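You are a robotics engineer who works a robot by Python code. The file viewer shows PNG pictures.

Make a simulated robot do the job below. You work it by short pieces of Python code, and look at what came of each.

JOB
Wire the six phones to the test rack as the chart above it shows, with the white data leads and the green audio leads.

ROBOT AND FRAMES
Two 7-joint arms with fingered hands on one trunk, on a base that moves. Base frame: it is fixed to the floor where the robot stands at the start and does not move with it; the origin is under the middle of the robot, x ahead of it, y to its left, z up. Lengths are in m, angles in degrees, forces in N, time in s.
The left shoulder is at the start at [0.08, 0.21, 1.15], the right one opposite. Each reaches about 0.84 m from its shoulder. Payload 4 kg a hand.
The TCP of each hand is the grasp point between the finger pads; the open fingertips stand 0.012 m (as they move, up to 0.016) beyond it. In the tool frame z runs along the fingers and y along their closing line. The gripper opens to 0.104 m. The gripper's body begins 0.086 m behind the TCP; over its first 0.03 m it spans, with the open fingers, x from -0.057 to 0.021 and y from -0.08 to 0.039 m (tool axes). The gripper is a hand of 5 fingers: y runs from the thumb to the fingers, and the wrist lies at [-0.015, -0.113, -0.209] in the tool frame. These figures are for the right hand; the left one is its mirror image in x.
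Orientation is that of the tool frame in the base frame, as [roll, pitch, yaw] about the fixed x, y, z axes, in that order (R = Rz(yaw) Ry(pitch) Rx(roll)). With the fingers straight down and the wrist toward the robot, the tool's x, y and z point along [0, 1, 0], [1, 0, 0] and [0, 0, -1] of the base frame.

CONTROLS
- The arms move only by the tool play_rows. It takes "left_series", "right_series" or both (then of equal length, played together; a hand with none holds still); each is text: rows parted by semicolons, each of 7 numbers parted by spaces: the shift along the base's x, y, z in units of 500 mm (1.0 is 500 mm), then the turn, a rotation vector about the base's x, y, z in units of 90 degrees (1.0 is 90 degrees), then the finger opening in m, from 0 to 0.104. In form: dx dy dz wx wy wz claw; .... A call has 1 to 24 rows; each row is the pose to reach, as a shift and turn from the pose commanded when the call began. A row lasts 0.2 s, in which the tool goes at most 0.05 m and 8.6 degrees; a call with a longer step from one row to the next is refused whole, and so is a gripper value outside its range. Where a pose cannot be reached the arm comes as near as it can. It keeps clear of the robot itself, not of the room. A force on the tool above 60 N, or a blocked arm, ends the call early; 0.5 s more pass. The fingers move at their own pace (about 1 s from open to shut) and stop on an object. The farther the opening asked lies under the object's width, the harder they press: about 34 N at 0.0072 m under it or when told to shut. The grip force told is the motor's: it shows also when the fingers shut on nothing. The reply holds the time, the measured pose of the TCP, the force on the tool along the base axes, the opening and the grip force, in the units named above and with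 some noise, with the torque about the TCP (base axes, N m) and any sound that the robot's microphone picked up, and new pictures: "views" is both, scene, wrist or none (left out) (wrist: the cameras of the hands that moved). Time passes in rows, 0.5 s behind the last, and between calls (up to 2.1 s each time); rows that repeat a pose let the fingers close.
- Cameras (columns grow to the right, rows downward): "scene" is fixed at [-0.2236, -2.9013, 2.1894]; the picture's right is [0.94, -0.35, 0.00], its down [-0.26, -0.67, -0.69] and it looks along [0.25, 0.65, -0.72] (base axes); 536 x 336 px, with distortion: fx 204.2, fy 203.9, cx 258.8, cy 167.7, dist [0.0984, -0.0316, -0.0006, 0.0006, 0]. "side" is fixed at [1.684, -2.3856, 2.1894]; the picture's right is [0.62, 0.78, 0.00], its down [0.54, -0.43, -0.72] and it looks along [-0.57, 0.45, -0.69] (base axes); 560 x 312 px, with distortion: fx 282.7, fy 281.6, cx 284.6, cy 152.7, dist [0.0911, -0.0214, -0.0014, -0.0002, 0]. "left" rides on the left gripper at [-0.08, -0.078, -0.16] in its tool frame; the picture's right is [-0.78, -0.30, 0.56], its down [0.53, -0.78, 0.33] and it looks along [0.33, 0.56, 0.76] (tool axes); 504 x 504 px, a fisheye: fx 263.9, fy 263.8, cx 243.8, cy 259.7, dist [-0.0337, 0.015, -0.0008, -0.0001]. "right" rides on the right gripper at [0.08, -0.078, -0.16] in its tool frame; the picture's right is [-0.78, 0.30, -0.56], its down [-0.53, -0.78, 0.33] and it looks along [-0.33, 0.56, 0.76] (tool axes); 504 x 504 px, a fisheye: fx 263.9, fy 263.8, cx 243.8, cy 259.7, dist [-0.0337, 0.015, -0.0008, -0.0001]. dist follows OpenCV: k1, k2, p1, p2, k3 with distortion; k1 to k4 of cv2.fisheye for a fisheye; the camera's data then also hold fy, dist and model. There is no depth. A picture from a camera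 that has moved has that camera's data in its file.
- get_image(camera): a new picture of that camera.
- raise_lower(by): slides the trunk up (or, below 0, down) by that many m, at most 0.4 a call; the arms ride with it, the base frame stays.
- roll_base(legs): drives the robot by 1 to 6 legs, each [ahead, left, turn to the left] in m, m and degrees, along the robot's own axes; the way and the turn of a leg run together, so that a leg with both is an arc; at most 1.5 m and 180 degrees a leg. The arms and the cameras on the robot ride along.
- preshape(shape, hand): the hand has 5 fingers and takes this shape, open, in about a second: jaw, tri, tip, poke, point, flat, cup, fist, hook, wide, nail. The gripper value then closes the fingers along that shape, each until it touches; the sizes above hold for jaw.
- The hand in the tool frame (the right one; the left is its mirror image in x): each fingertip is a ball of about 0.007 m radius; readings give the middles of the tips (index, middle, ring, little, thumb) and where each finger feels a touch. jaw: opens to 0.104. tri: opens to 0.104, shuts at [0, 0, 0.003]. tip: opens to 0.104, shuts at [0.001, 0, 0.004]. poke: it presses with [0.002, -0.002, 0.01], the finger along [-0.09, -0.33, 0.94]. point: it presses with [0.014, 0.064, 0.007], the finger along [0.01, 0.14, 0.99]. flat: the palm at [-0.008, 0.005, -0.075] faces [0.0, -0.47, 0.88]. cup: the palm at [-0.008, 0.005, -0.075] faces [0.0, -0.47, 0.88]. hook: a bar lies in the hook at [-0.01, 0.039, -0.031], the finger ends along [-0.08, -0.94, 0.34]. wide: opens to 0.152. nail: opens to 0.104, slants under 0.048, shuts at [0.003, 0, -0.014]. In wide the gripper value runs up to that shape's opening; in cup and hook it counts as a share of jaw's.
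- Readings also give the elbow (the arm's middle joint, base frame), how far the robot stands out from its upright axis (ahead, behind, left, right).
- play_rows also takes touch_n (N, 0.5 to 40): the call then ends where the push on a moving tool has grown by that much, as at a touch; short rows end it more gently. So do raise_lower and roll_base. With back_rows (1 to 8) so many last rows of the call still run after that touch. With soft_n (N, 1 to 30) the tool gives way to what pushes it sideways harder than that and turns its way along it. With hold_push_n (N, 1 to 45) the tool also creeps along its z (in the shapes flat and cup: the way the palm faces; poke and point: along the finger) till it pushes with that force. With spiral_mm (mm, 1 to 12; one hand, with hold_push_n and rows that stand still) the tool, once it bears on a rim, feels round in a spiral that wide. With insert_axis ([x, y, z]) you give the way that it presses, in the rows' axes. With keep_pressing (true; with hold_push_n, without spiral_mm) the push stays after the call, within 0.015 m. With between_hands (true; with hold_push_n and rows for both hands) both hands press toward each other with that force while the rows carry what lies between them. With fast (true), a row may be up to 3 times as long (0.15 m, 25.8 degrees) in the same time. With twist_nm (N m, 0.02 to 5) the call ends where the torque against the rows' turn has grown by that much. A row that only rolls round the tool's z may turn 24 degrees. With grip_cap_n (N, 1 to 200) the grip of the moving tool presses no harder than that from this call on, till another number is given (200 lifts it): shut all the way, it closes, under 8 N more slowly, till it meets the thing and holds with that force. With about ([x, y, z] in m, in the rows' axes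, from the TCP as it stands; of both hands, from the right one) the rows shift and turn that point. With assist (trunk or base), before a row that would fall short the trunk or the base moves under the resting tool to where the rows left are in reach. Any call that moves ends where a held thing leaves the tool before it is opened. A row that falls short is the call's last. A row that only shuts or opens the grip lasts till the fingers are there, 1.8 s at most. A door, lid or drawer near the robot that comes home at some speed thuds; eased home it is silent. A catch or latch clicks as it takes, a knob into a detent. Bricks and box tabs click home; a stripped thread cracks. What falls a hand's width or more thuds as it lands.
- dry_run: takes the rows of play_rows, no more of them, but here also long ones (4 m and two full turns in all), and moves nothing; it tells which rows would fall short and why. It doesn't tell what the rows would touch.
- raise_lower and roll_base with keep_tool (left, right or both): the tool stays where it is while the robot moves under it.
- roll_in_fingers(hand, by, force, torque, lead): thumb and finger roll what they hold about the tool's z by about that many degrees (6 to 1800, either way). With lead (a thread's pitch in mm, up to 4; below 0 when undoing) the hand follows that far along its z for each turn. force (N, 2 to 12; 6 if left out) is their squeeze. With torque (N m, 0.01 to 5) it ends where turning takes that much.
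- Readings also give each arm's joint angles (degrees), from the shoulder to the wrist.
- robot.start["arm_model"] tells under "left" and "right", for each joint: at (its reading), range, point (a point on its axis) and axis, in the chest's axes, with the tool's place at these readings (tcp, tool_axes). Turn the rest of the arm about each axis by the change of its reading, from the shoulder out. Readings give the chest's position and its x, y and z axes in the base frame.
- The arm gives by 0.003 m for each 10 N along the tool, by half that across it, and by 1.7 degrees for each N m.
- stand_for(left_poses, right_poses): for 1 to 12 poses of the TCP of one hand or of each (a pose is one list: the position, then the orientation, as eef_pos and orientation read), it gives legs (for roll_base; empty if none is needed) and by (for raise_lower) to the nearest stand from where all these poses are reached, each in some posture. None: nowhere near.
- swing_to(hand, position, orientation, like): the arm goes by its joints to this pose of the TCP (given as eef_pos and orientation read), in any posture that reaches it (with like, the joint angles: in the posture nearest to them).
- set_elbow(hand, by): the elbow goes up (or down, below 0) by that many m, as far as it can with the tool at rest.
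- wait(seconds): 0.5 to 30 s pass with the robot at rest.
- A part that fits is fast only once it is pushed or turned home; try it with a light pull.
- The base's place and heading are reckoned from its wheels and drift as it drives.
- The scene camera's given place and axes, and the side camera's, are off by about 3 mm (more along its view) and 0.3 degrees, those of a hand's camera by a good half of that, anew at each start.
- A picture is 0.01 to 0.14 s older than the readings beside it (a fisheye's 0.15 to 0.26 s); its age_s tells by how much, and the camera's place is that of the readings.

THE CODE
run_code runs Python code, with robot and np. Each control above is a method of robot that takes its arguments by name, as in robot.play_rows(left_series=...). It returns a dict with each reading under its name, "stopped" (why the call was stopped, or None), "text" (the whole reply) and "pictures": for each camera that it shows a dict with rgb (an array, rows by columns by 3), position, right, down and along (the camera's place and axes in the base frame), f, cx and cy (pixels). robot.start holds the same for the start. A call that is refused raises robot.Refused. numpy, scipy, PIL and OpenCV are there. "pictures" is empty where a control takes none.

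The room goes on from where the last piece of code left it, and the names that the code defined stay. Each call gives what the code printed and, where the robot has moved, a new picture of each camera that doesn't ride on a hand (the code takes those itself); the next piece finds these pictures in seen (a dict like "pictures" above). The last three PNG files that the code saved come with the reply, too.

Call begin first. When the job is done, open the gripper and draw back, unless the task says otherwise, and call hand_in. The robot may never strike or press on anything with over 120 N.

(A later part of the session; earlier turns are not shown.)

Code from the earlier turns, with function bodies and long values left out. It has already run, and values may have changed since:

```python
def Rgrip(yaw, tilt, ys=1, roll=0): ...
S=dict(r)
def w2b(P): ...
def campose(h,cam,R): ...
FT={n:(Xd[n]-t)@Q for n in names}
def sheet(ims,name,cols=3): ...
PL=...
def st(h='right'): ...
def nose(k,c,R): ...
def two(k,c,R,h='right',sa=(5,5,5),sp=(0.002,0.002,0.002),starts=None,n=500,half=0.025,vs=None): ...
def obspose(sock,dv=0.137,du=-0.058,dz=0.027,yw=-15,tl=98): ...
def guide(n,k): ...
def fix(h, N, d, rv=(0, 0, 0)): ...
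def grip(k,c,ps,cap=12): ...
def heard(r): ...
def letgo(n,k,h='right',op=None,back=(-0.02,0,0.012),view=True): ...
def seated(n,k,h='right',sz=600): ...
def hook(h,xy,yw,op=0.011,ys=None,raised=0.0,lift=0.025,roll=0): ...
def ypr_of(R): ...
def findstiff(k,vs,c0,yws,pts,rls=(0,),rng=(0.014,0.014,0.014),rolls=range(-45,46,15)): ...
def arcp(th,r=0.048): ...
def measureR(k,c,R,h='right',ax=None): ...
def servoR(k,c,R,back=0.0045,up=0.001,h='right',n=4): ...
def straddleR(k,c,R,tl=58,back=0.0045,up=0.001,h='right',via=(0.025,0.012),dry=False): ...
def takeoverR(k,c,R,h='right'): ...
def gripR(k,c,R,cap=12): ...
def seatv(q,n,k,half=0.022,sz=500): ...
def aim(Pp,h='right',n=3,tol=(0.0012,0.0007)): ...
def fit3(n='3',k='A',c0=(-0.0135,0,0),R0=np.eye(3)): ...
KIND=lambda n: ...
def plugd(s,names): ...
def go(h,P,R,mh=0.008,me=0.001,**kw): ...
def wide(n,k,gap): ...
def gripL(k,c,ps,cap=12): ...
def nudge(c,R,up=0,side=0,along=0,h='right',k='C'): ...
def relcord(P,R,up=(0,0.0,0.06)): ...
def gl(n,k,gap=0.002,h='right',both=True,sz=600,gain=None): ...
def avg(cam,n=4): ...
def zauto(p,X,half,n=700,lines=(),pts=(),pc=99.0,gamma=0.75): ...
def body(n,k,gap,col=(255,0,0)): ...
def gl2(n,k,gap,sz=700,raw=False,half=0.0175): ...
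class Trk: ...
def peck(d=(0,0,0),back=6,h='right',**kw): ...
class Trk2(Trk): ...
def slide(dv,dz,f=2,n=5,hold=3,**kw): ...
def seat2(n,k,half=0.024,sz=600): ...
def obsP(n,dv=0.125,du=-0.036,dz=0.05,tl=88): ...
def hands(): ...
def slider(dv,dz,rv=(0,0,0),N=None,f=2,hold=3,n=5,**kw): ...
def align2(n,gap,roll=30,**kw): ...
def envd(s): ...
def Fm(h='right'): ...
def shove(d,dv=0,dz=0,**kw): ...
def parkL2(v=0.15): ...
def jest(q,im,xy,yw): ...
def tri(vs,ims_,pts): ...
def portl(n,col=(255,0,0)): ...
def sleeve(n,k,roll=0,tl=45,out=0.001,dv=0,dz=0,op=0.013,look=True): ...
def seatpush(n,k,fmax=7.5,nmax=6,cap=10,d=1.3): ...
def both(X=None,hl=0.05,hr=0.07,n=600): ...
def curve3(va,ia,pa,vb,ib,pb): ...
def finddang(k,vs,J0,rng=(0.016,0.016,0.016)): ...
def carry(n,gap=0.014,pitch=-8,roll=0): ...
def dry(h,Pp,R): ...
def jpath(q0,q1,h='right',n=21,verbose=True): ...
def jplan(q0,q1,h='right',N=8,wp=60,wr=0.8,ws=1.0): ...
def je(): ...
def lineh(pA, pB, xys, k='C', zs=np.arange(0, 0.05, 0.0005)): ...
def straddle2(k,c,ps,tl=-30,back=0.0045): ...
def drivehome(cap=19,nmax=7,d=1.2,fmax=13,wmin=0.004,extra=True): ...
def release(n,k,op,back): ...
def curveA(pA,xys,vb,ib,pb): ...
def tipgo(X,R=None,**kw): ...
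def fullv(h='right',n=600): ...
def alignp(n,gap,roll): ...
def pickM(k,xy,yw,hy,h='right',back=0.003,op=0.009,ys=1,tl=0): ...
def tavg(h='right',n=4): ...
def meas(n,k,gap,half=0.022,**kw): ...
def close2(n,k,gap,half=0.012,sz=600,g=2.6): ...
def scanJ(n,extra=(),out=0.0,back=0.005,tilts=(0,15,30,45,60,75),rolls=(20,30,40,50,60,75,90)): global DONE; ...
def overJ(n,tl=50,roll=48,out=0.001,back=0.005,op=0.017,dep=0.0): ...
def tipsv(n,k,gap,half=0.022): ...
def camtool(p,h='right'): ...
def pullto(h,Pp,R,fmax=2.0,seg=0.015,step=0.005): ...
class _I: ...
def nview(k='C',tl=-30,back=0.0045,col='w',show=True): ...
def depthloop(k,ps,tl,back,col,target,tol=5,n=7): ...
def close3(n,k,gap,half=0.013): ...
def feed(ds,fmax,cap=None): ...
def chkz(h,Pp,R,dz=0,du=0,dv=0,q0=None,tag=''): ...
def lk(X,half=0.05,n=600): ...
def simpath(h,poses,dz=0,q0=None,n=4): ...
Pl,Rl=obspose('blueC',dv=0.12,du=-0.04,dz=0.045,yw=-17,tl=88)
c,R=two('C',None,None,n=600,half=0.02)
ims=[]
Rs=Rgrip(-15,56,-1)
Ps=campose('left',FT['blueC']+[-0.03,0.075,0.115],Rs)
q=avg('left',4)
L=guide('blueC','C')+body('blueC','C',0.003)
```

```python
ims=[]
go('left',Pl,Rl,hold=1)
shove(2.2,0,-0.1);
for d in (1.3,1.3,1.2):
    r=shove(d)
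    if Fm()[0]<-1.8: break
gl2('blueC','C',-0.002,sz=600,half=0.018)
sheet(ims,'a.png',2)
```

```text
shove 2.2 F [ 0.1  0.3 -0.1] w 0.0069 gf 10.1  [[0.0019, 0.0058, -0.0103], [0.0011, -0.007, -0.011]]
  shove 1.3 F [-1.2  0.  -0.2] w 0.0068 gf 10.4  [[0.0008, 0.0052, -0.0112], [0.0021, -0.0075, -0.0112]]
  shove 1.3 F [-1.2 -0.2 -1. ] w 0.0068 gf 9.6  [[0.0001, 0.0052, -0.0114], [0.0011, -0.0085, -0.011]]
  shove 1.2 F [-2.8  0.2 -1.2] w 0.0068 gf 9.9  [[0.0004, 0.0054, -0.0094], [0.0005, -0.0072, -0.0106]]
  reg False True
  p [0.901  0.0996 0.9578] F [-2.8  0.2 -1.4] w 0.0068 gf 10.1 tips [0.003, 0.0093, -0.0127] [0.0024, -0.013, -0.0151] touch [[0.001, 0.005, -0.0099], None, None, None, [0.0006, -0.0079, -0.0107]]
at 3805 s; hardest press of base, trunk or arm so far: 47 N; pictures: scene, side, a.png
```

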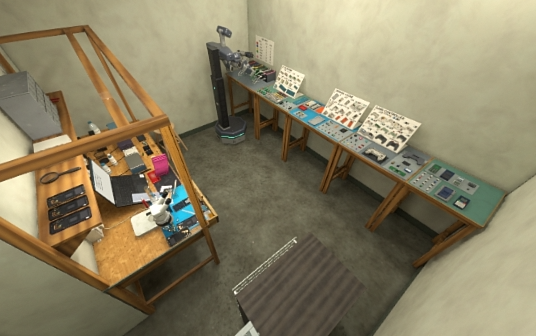

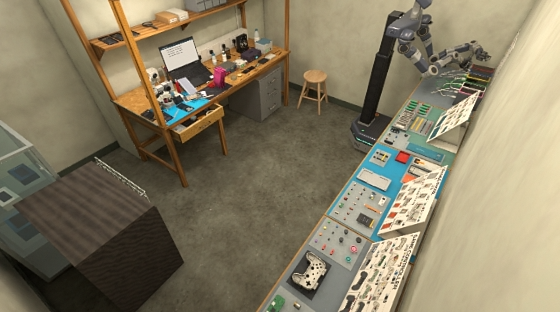

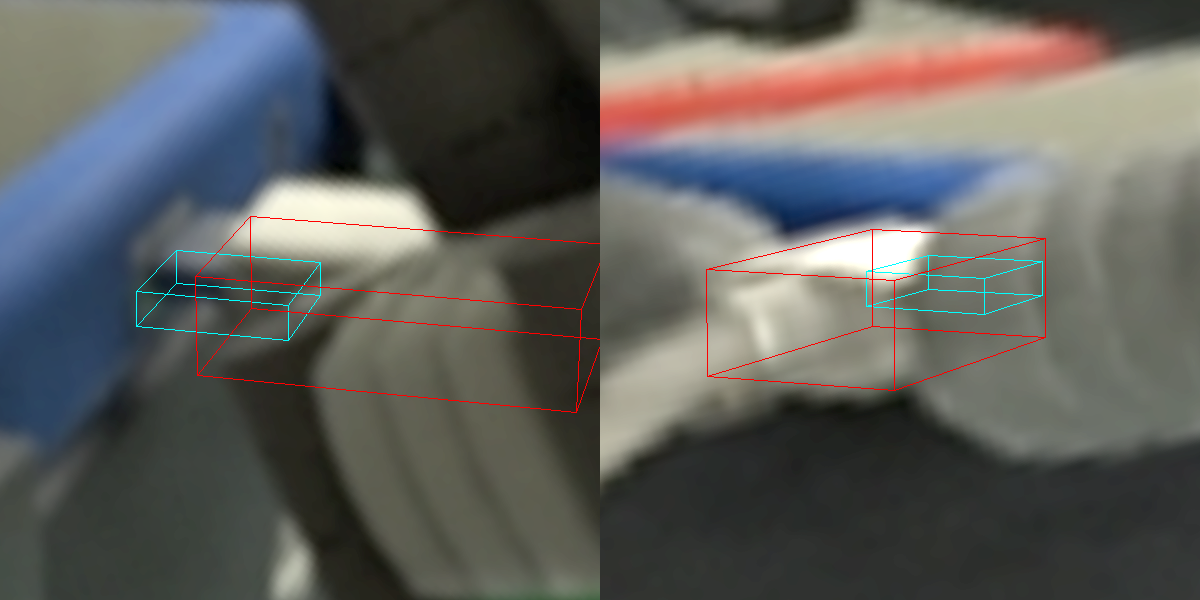

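```python
ims=[]
shove(-1.5,0,-0.3)
gl2('blueC','C',0.0,sz=600,half=0.016,raw=True)
sheet(ims,'a.png',2)
```

```text
shove -1.5 F [-2.4 -0.2 -0.3] w 0.0068 gf 9.7  [[0.0012, 0.0041, -0.0095], [0.0008, -0.0082, -0.0107]]
  reg False True
  p [0.9001 0.1002 0.957 ] F [-1.7 -0.5  0.4] w 0.0068 gf 9.6 tips [0.003, 0.0093, -0.0127] [0.0024, -0.013, -0.0151] touch [[0.0016, 0.0051, -0.0096], None, None, None, [0.0014, -0.0077, -0.0111]]
at 3808 s; hardest press of base, trunk or arm so far: 47 N; pictures: scene, side, a.png
```

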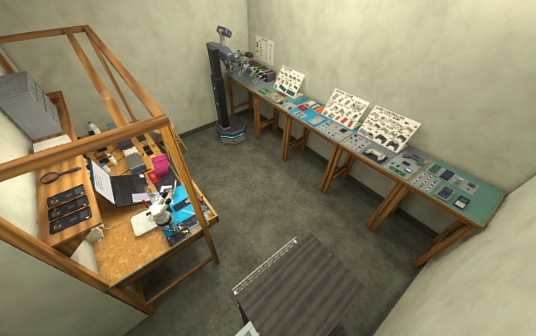

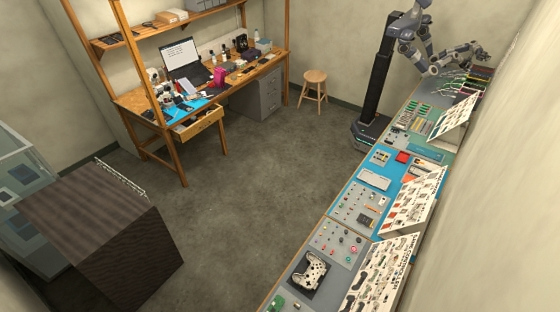

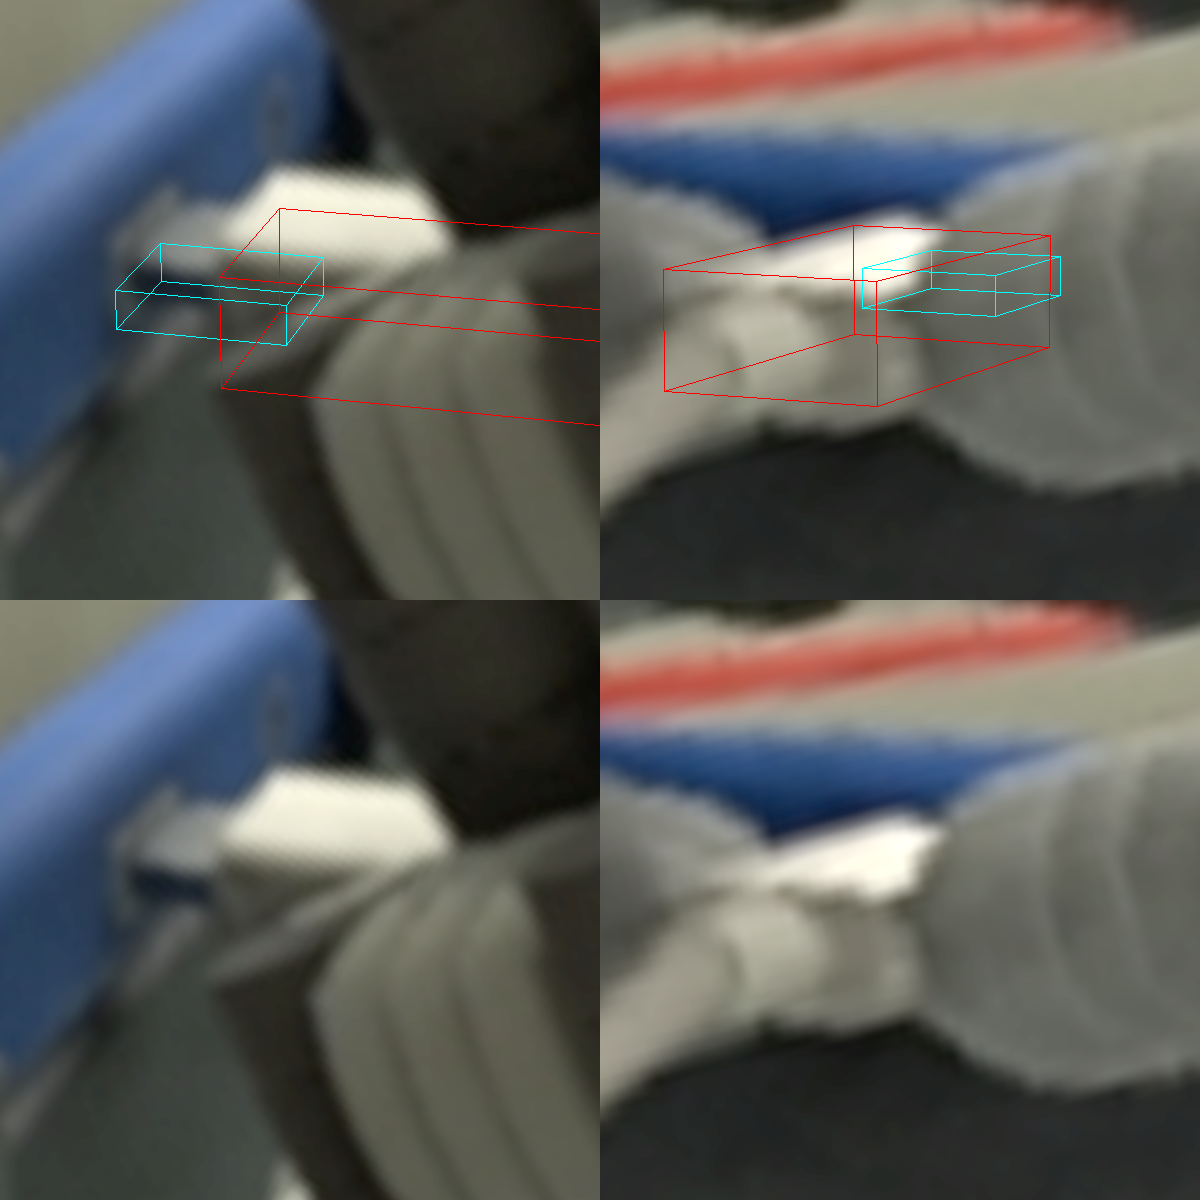

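```python
ims=[]
r=slider(0,1.0,(0,0,0),FT['blueC'],f=2.5);st();print(heard(r))
gl2('blueC','C',-0.002,sz=600,half=0.016,raw=True)
sheet(ims,'a.png',2)
```

```text
p [0.9009 0.0988 0.958 ] F [-2.4 -0.  -1.1] w 0.0068 gf 9.8 tips [0.003, 0.0093, -0.0127] [0.0024, -0.013, -0.0151] touch [[0.0012, 0.0043, -0.0099], None, None, None, [0.0014, -0.0081, -0.0099]]
False
  reg False True
  p [0.901  0.0988 0.9581] F [-2.3 -0.5 -0.5] w 0.0068 gf 10.2 tips [0.003, 0.0093, -0.0127] [0.0024, -0.013, -0.0151] touch [[-0.0002, 0.0055, -0.0101], None, None, None, [0.0007, -0.0083, -0.0108]]
at 3810 s; hardest press of base, trunk or arm so far: 47 N; pictures: scene, side, a.png
```

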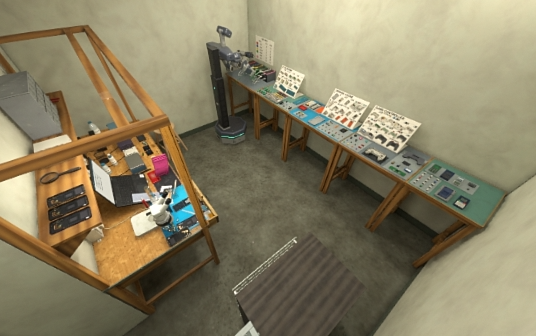

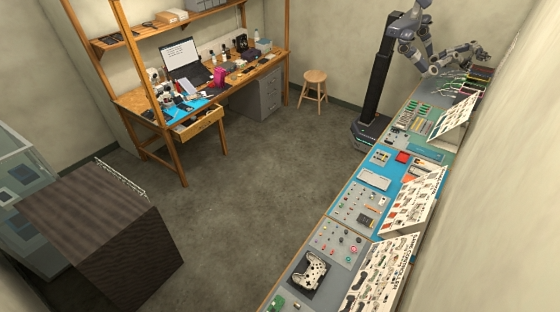

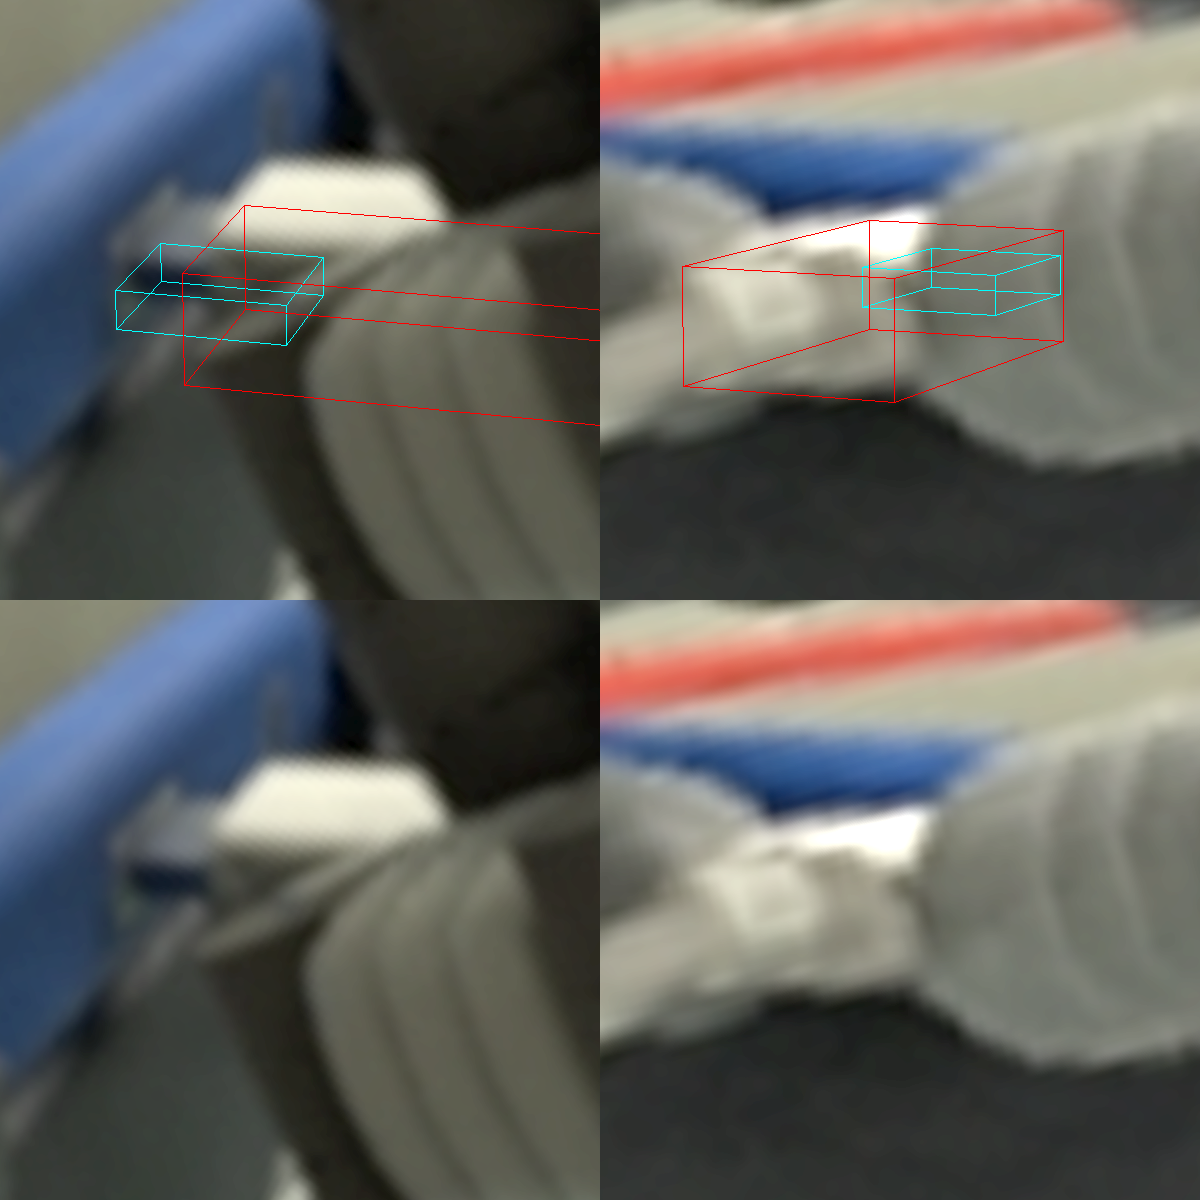

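```python
ims=[]
shove(-3.0,0,0);shove(0,0,-0.9)
Pl,Rl=obspose('blueC',dv=0.12,du=-0.04,dz=0.052,yw=-15,tl=88);go('left',Pl,Rl,hold=1)
gl2('blueC','C',0.001,sz=600,half=0.016,raw=True)
sheet(ims,'a.png',2)
```

```text
shove -3.0 F [ 0.   0.  -0.1] w 0.0068 gf 9.7  [[0.0011, 0.0052, -0.0098], [0.0003, -0.0061, -0.0105]]
  shove 0 F [ 0.1  0.3 -0. ] w 0.0065 gf 10.0  [[0.0021, 0.0046, -0.0112], [0.0022, -0.0065, -0.0124]]
  reg True True
  p [0.8988 0.0998 0.9573] F [ 0.4 -0.2 -0.5] w 0.0065 gf 10.3 tips [0.0036, 0.0095, -0.0138] [0.0034, -0.0134, -0.0152] touch [[0.0021, 0.0048, -0.0107], None, None, None, [0.0018, -0.0071, -0.0117]]
at 3815 s; hardest press of base, trunk or arm so far: 47 N; pictures: scene, side, a.png
```

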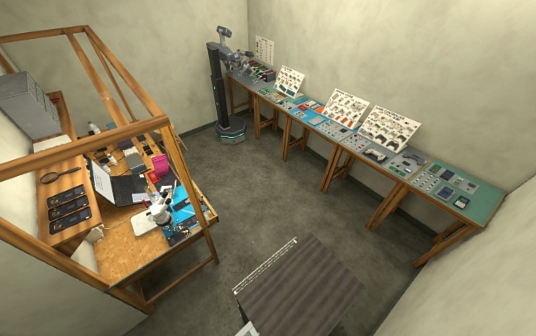

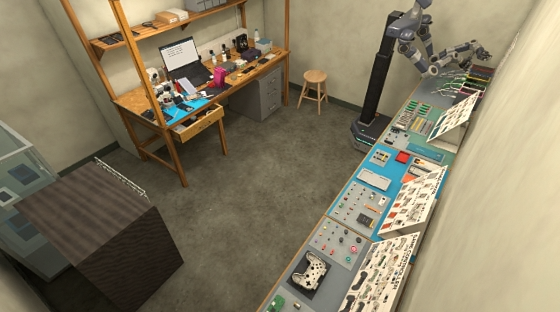

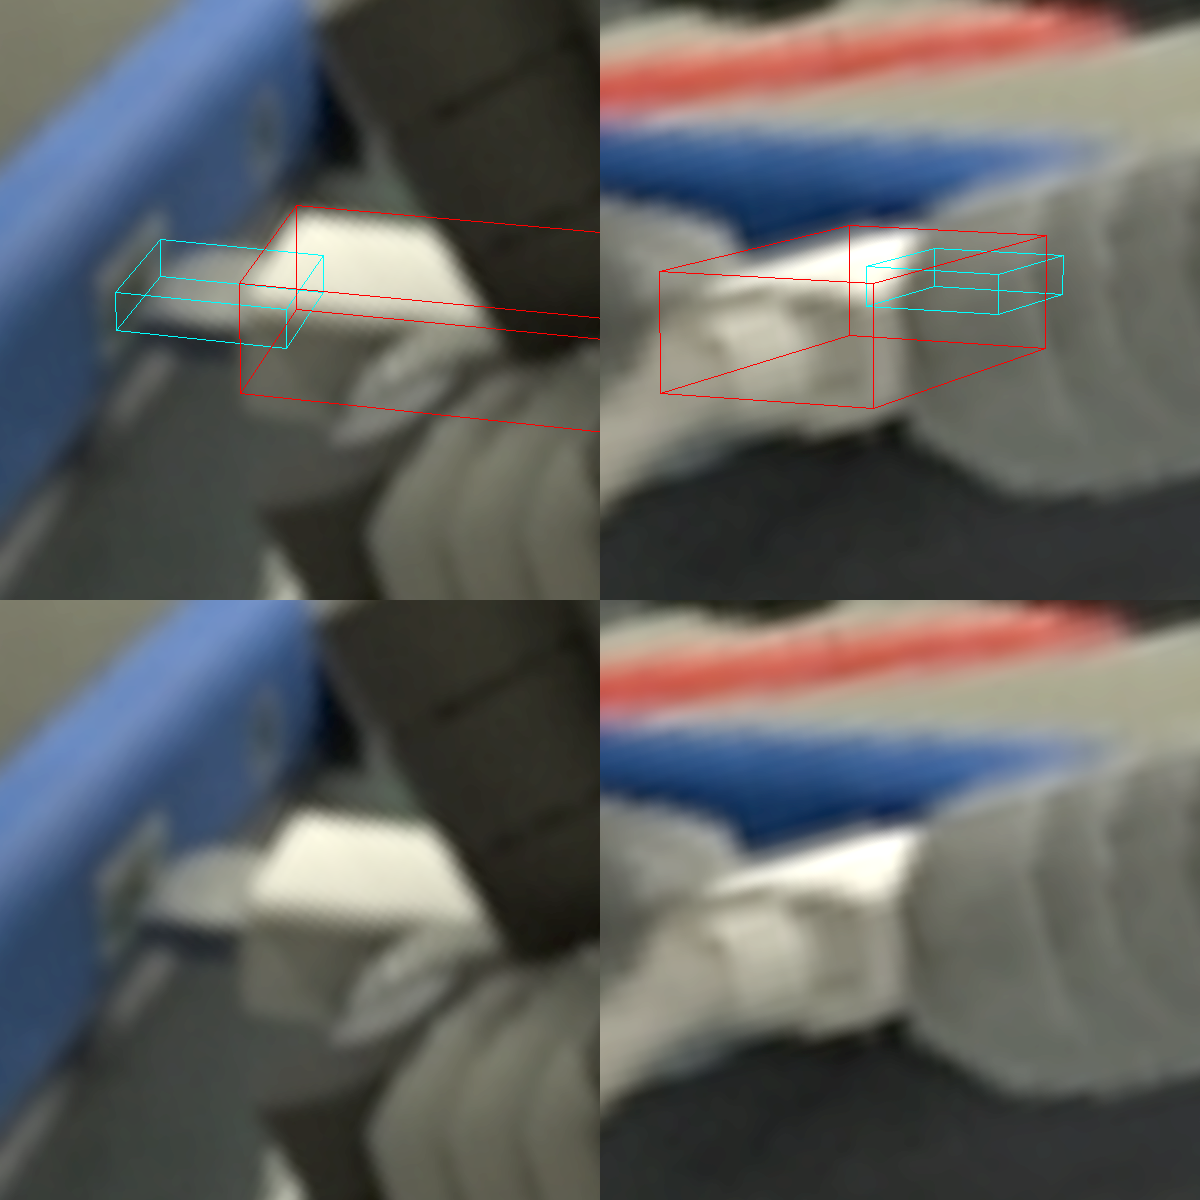

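```python
ims=[]
c,R=two('C',None,None,n=600,half=0.016,vs=[gl.p,gl.q],starts=[((0,0,0),(0,0,0)),((0,0,0),(-6,0,0)),((0,0,-0.0007),(-6,-3,0))])
sheet(ims,'a.png',2)
```

```text
fit C c [0.8891 0.1    0.9609] ypr [-7.8 -2.3  0.6] score 28.1 inl 32 / 55
   nose [0.9063 0.0976 0.9616] in tool [ 2.6 -1.3 -9.8]
at 3815 s; hardest press of base, trunk or arm so far: 47 N; pictures: a.png
```

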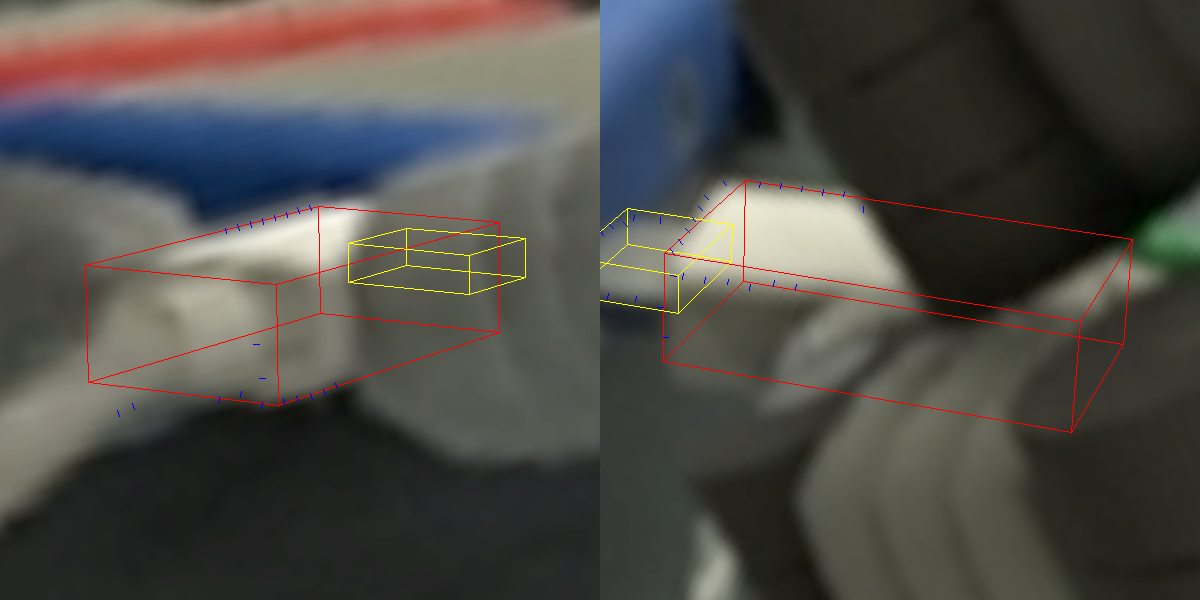

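```python
ims=[]
N=FT['blueC']+[-0.001,0,-0.0004]
fix('right',N,(0,0,0.2),(3.5,2.0,0))
gl2('blueC','C',0.001,sz=600,half=0.016,raw=True)
sheet(ims,'a.png',2)
```

```text
reg True True
  p [0.8976 0.0995 0.9566] F [-0.4 -0.3 -0.4] w 0.0065 gf 10.1 tips [0.0036, 0.0095, -0.0138] [0.0034, -0.0134, -0.0152] touch [[0.0017, 0.0051, -0.0105], None, None, None, [0.0013, -0.0069, -0.0119]]
at 3817 s; hardest press of base, trunk or arm so far: 47 N; pictures: scene, side, a.png
```

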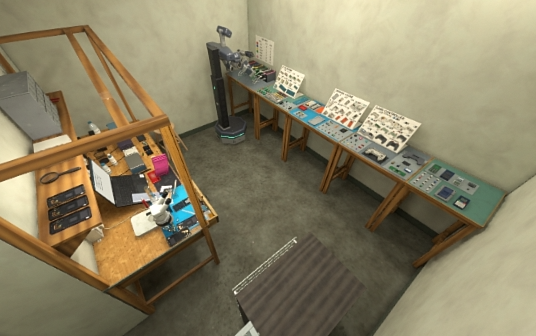

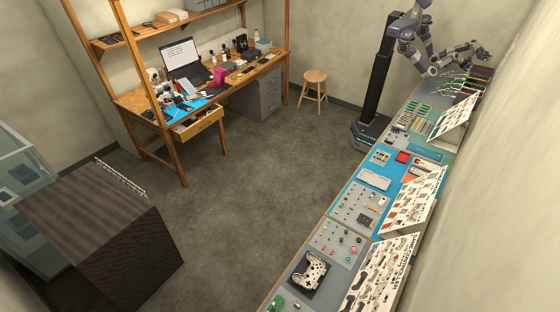

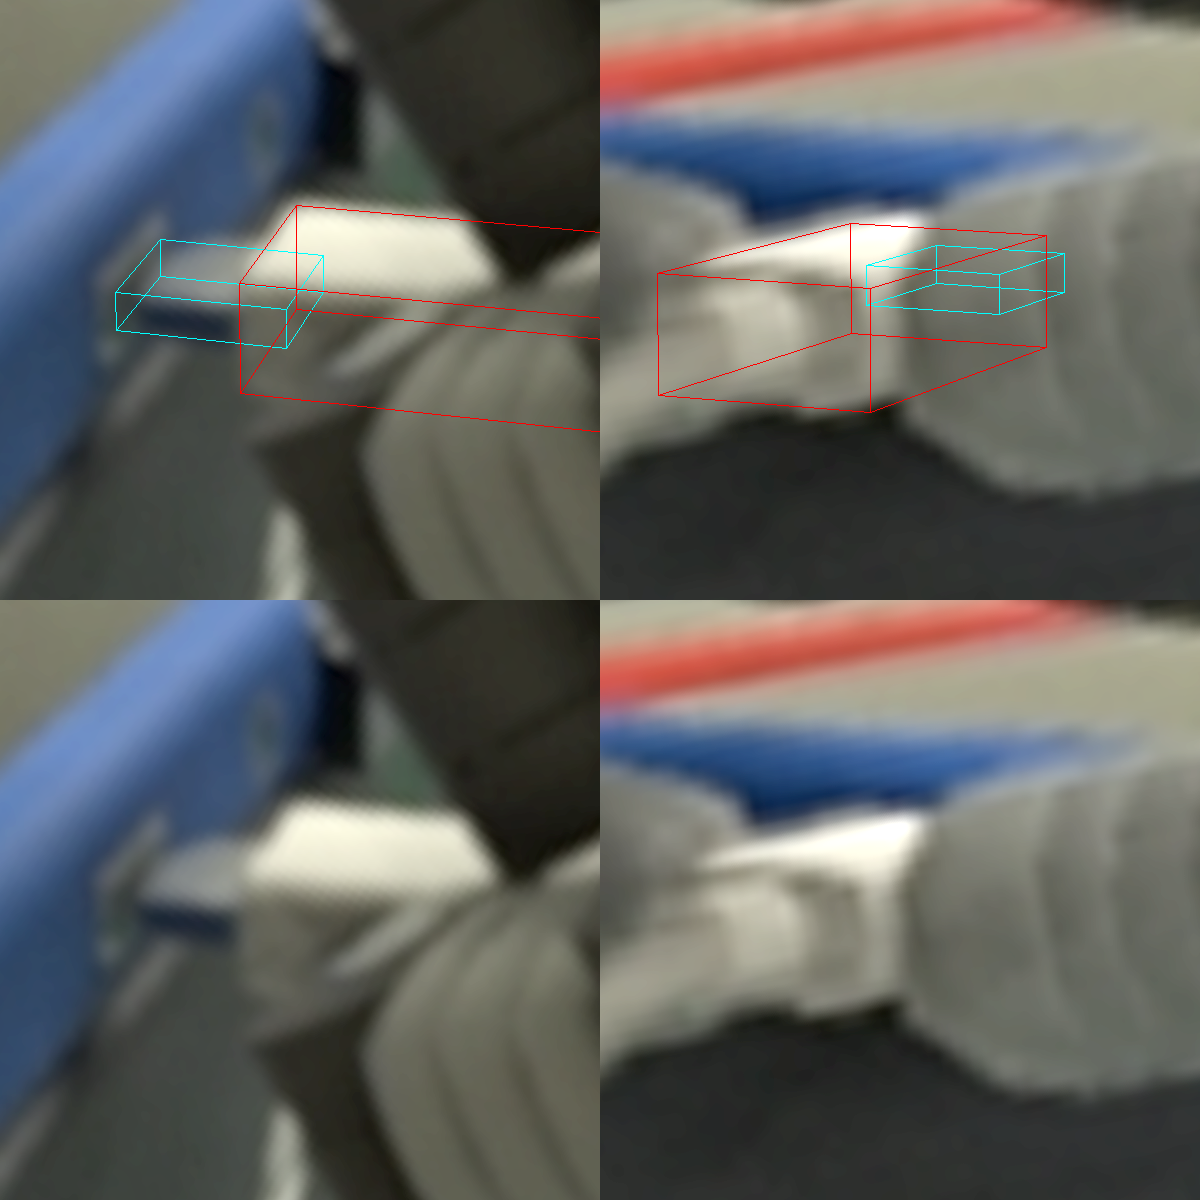

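```python
ims=[]
shove(1.3,0,-0.3)
for d in (1.1,1.1,1.1):
    r=shove(d)
    if Fm()[0]<-1.8: break
gl2('blueC','C',-0.002,sz=600,half=0.016,raw=True)
sheet(ims,'a.png',2)
```

```text
shove 1.3 F [ 0.  -0.1  0.2] w 0.0069 gf 10.5  [[0.0015, 0.0049, -0.0109], [0.0024, -0.0077, -0.0122]]
  shove 1.1 F [-1.5 -0.  -0. ] w 0.007 gf 9.9  [[0.0023, 0.0054, -0.0111], [0.0021, -0.0079, -0.0123]]
  shove 1.1 F [-2.1  1.2 -0.1] w 0.0075 gf 10.2  [[0.0019, 0.0048, -0.0111], [0.0048, -0.0073, -0.0129]]
  reg True True
  p [0.9015 0.1003 0.9565] F [-1.8  1.1 -0. ] w 0.0075 gf 10.0 tips [0.0037, 0.0096, -0.0138] [0.0043, -0.0123, -0.0143] touch [[0.0022, 0.0054, -0.0106], None, None, None, [0.0042, -0.0073, -0.0129]]
at 3822 s; hardest press of base, trunk or arm so far: 47 N; pictures: scene, side, a.png
```

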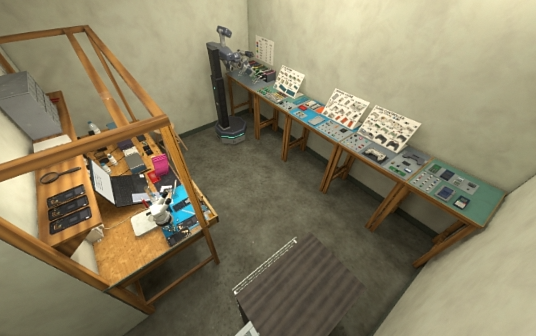

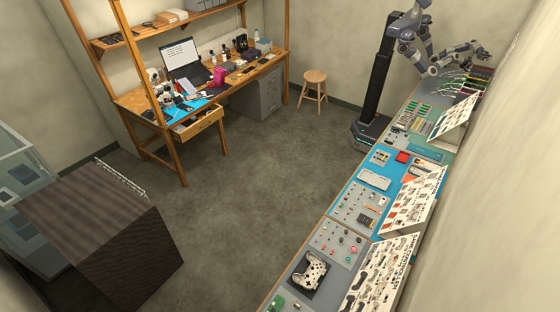

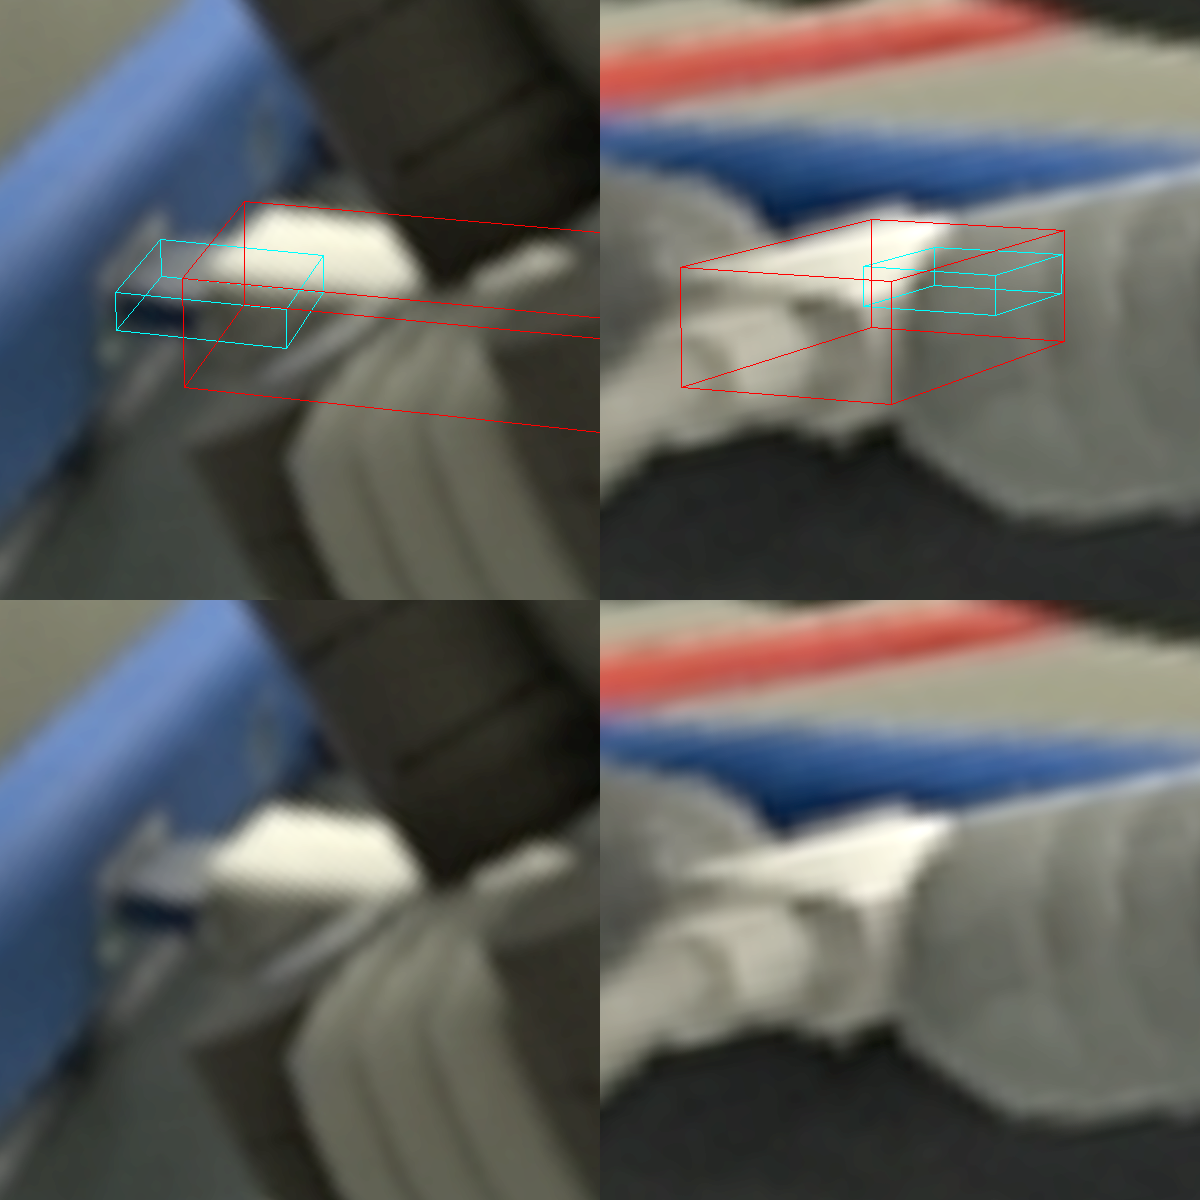

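```python
ims=[]
r=slider(0.3,1.1,(0,0,0),FT['blueC'],f=3.0);st();print(heard(r))
gl2('blueC','C',-0.002,sz=600,half=0.016,raw=True)
sheet(ims,'a.png',2)
```

```text
p [0.902  0.1001 0.9579] F [-3.6  0.5 -1.4] w 0.0076 gf 9.7 tips [0.0037, 0.0096, -0.0138] [0.0054, -0.0127, -0.0145] touch [[0.0026, 0.0046, -0.0123], None, None, None, [0.0031, -0.0071, -0.0122]]
False
  reg True True
  p [0.902  0.1001 0.9579] F [-3.7 -0.  -1.3] w 0.0076 gf 10.3 tips [0.0037, 0.0096, -0.0138] [0.0054, -0.0127, -0.0145] touch [[0.0028, 0.0054, -0.0119], None, None, None, [0.0033, -0.0074, -0.0119]]
at 3824 s; hardest press of base, trunk or arm so far: 47 N; pictures: scene, side, a.png
```

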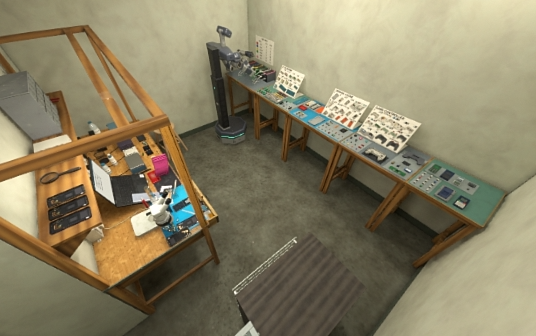

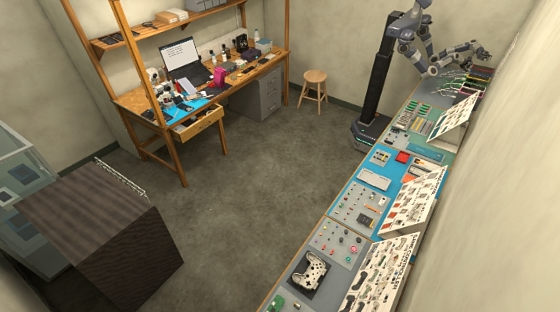

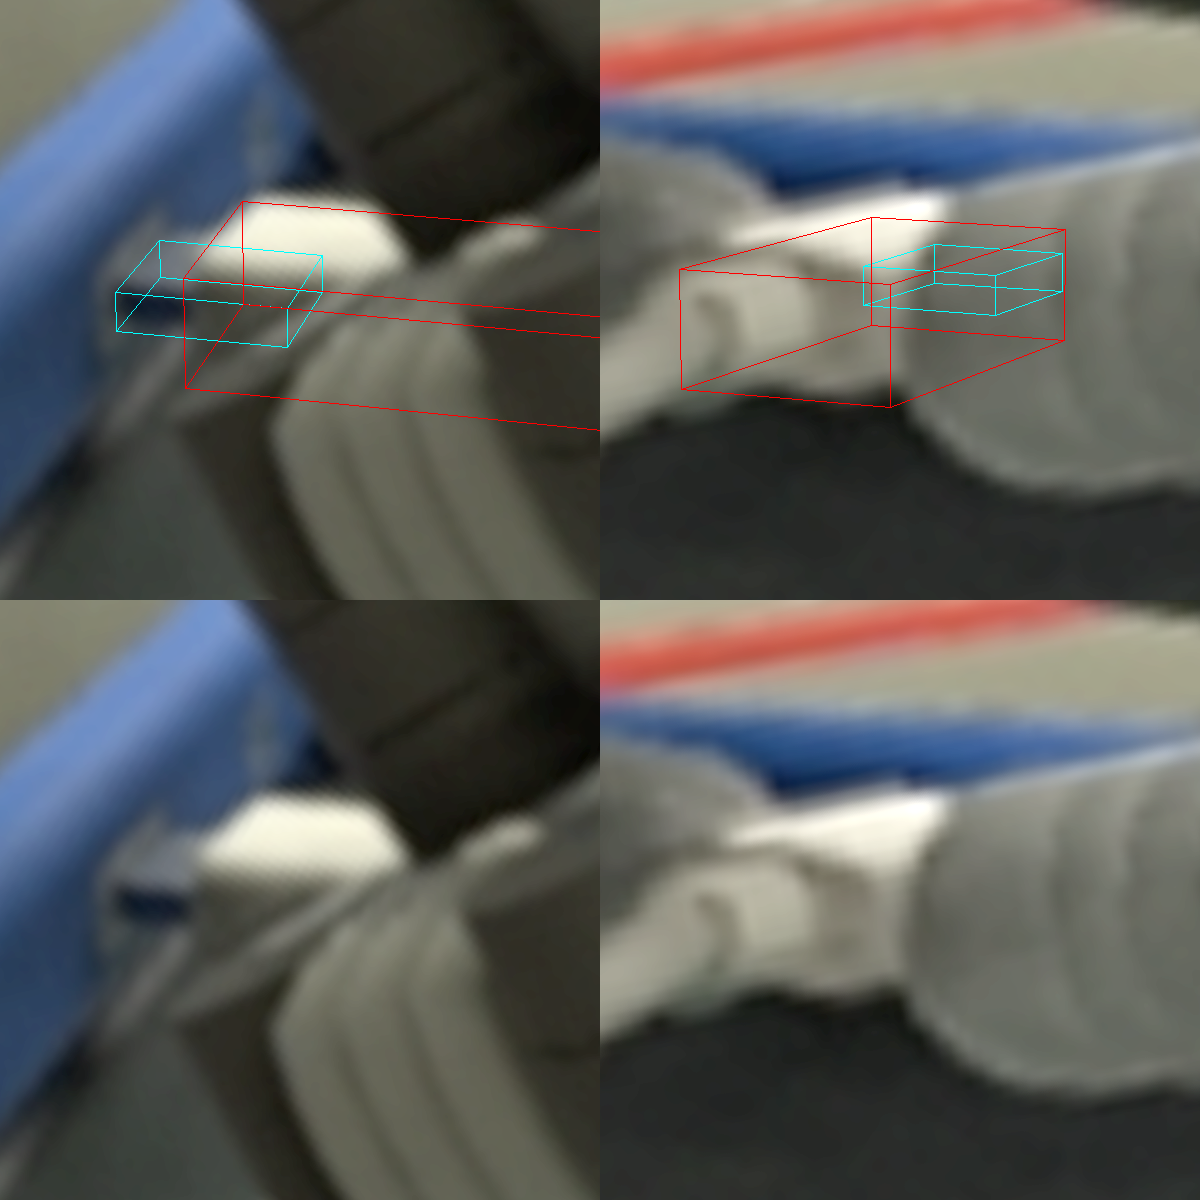

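```python
ims=[]
sn=drivehome(cap=15,nmax=4,d=1.1,fmax=8);print(sn)
gl2('blueC','C',-0.004,sz=600,half=0.016,raw=True)
sheet(ims,'a.png',2)
```

```text
shove 1.1 F [-4.8  0.  -1.7] w 0.0076 gf 15.1  [[0.0007, 0.0052, -0.0103], [0.0036, -0.0066, -0.0105]]
  shove 1.1 F [-5.4 -0.2 -1.6] w 0.0075 gf 15.0  [[0.0022, 0.0048, -0.0116], [0.0033, -0.0071, -0.0107]]
  shove 1.1 F [-7.3 -0.4 -1.5] w 0.0076 gf 15.3  [[0.002, 0.0051, -0.0119], [0.0018, -0.0072, -0.0112]]
  shove 1.1 F [-6.  -0.3 -1.5] w 0.0076 gf 15.0  [[0.0028, 0.005, -0.0126], [0.0019, -0.0071, -0.0125]]
False
  reg True True
  p [0.9038 0.1007 0.9565] F [-5.8 -0.4 -1.1] w 0.0076 gf 15.1 tips [0.0039, 0.01, -0.0141] [0.0043, -0.0121, -0.0152] touch [[0.0019, 0.0053, -0.0123], None, None, None, [0.0029, -0.007, -0.0125]]
at 3830 s; hardest press of base, trunk or arm so far: 47 N; pictures: scene, side, a.png
```

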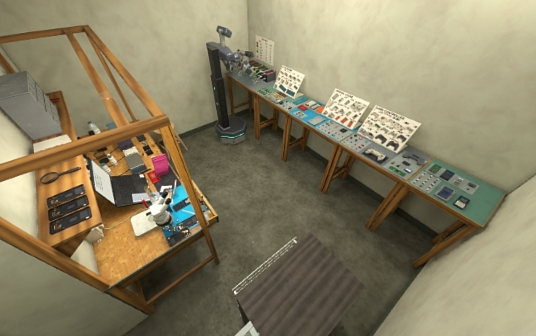

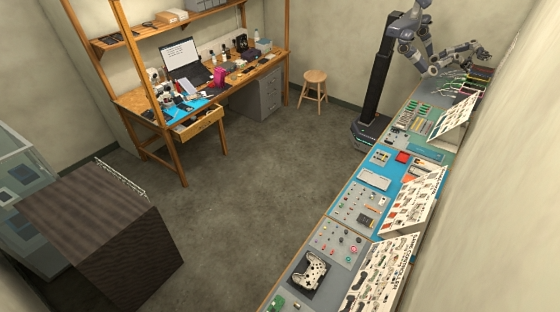

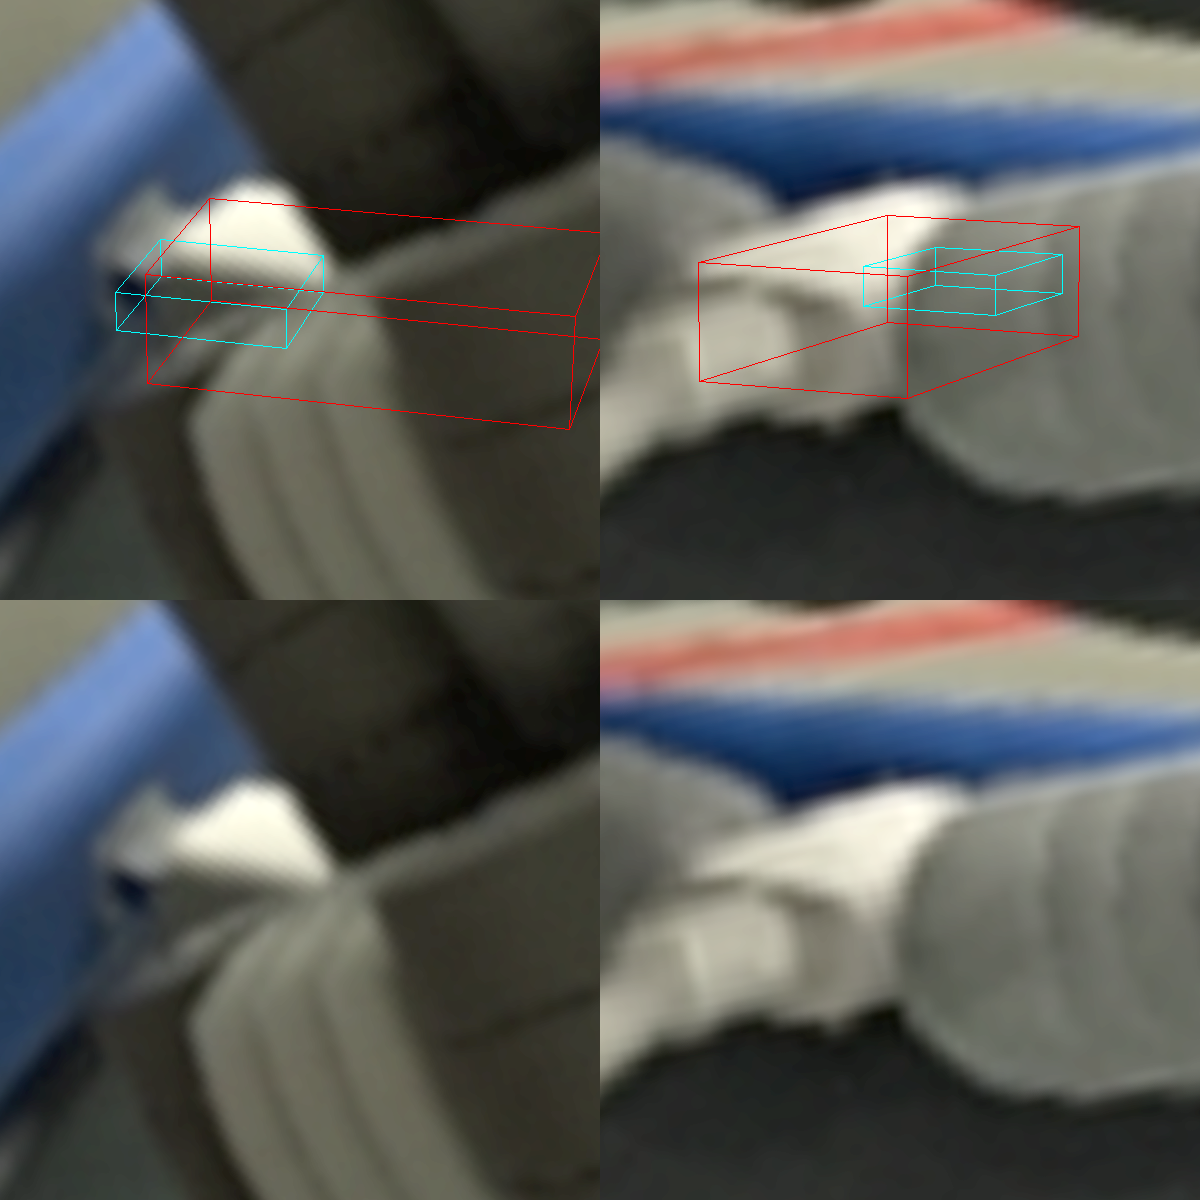

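```python
ims=[]
r=slider(-0.2,1.3,(0,2.5,0),FT['blueC']+[-0.022,0,0],f=3.5);st();print(heard(r))
gl2('blueC','C',-0.004,sz=600,half=0.016,raw=True)
sheet(ims,'a.png',2)
```

```text
p [0.9033 0.1001 0.9568] F [-4.2 -0.1 -1.4] w 0.0072 gf 14.8 tips [0.0039, 0.0097, -0.0146] [0.003, -0.0118, -0.0149] touch [[0.001, 0.0051, -0.0113], None, None, None, [0.0008, -0.0071, -0.0121]]
False
  reg True True
  p [0.9031 0.1    0.9568] F [-4.4 -0.2 -1.7] w 0.0069 gf 15.0 tips [0.0039, 0.0097, -0.0146] [0.003, -0.0118, -0.0149] touch [[0.0014, 0.0051, -0.0111], None, None, None, [0.0011, -0.006, -0.0122]]
at 3833 s; hardest press of base, trunk or arm so far: 47 N; pictures: scene, side, a.png
```

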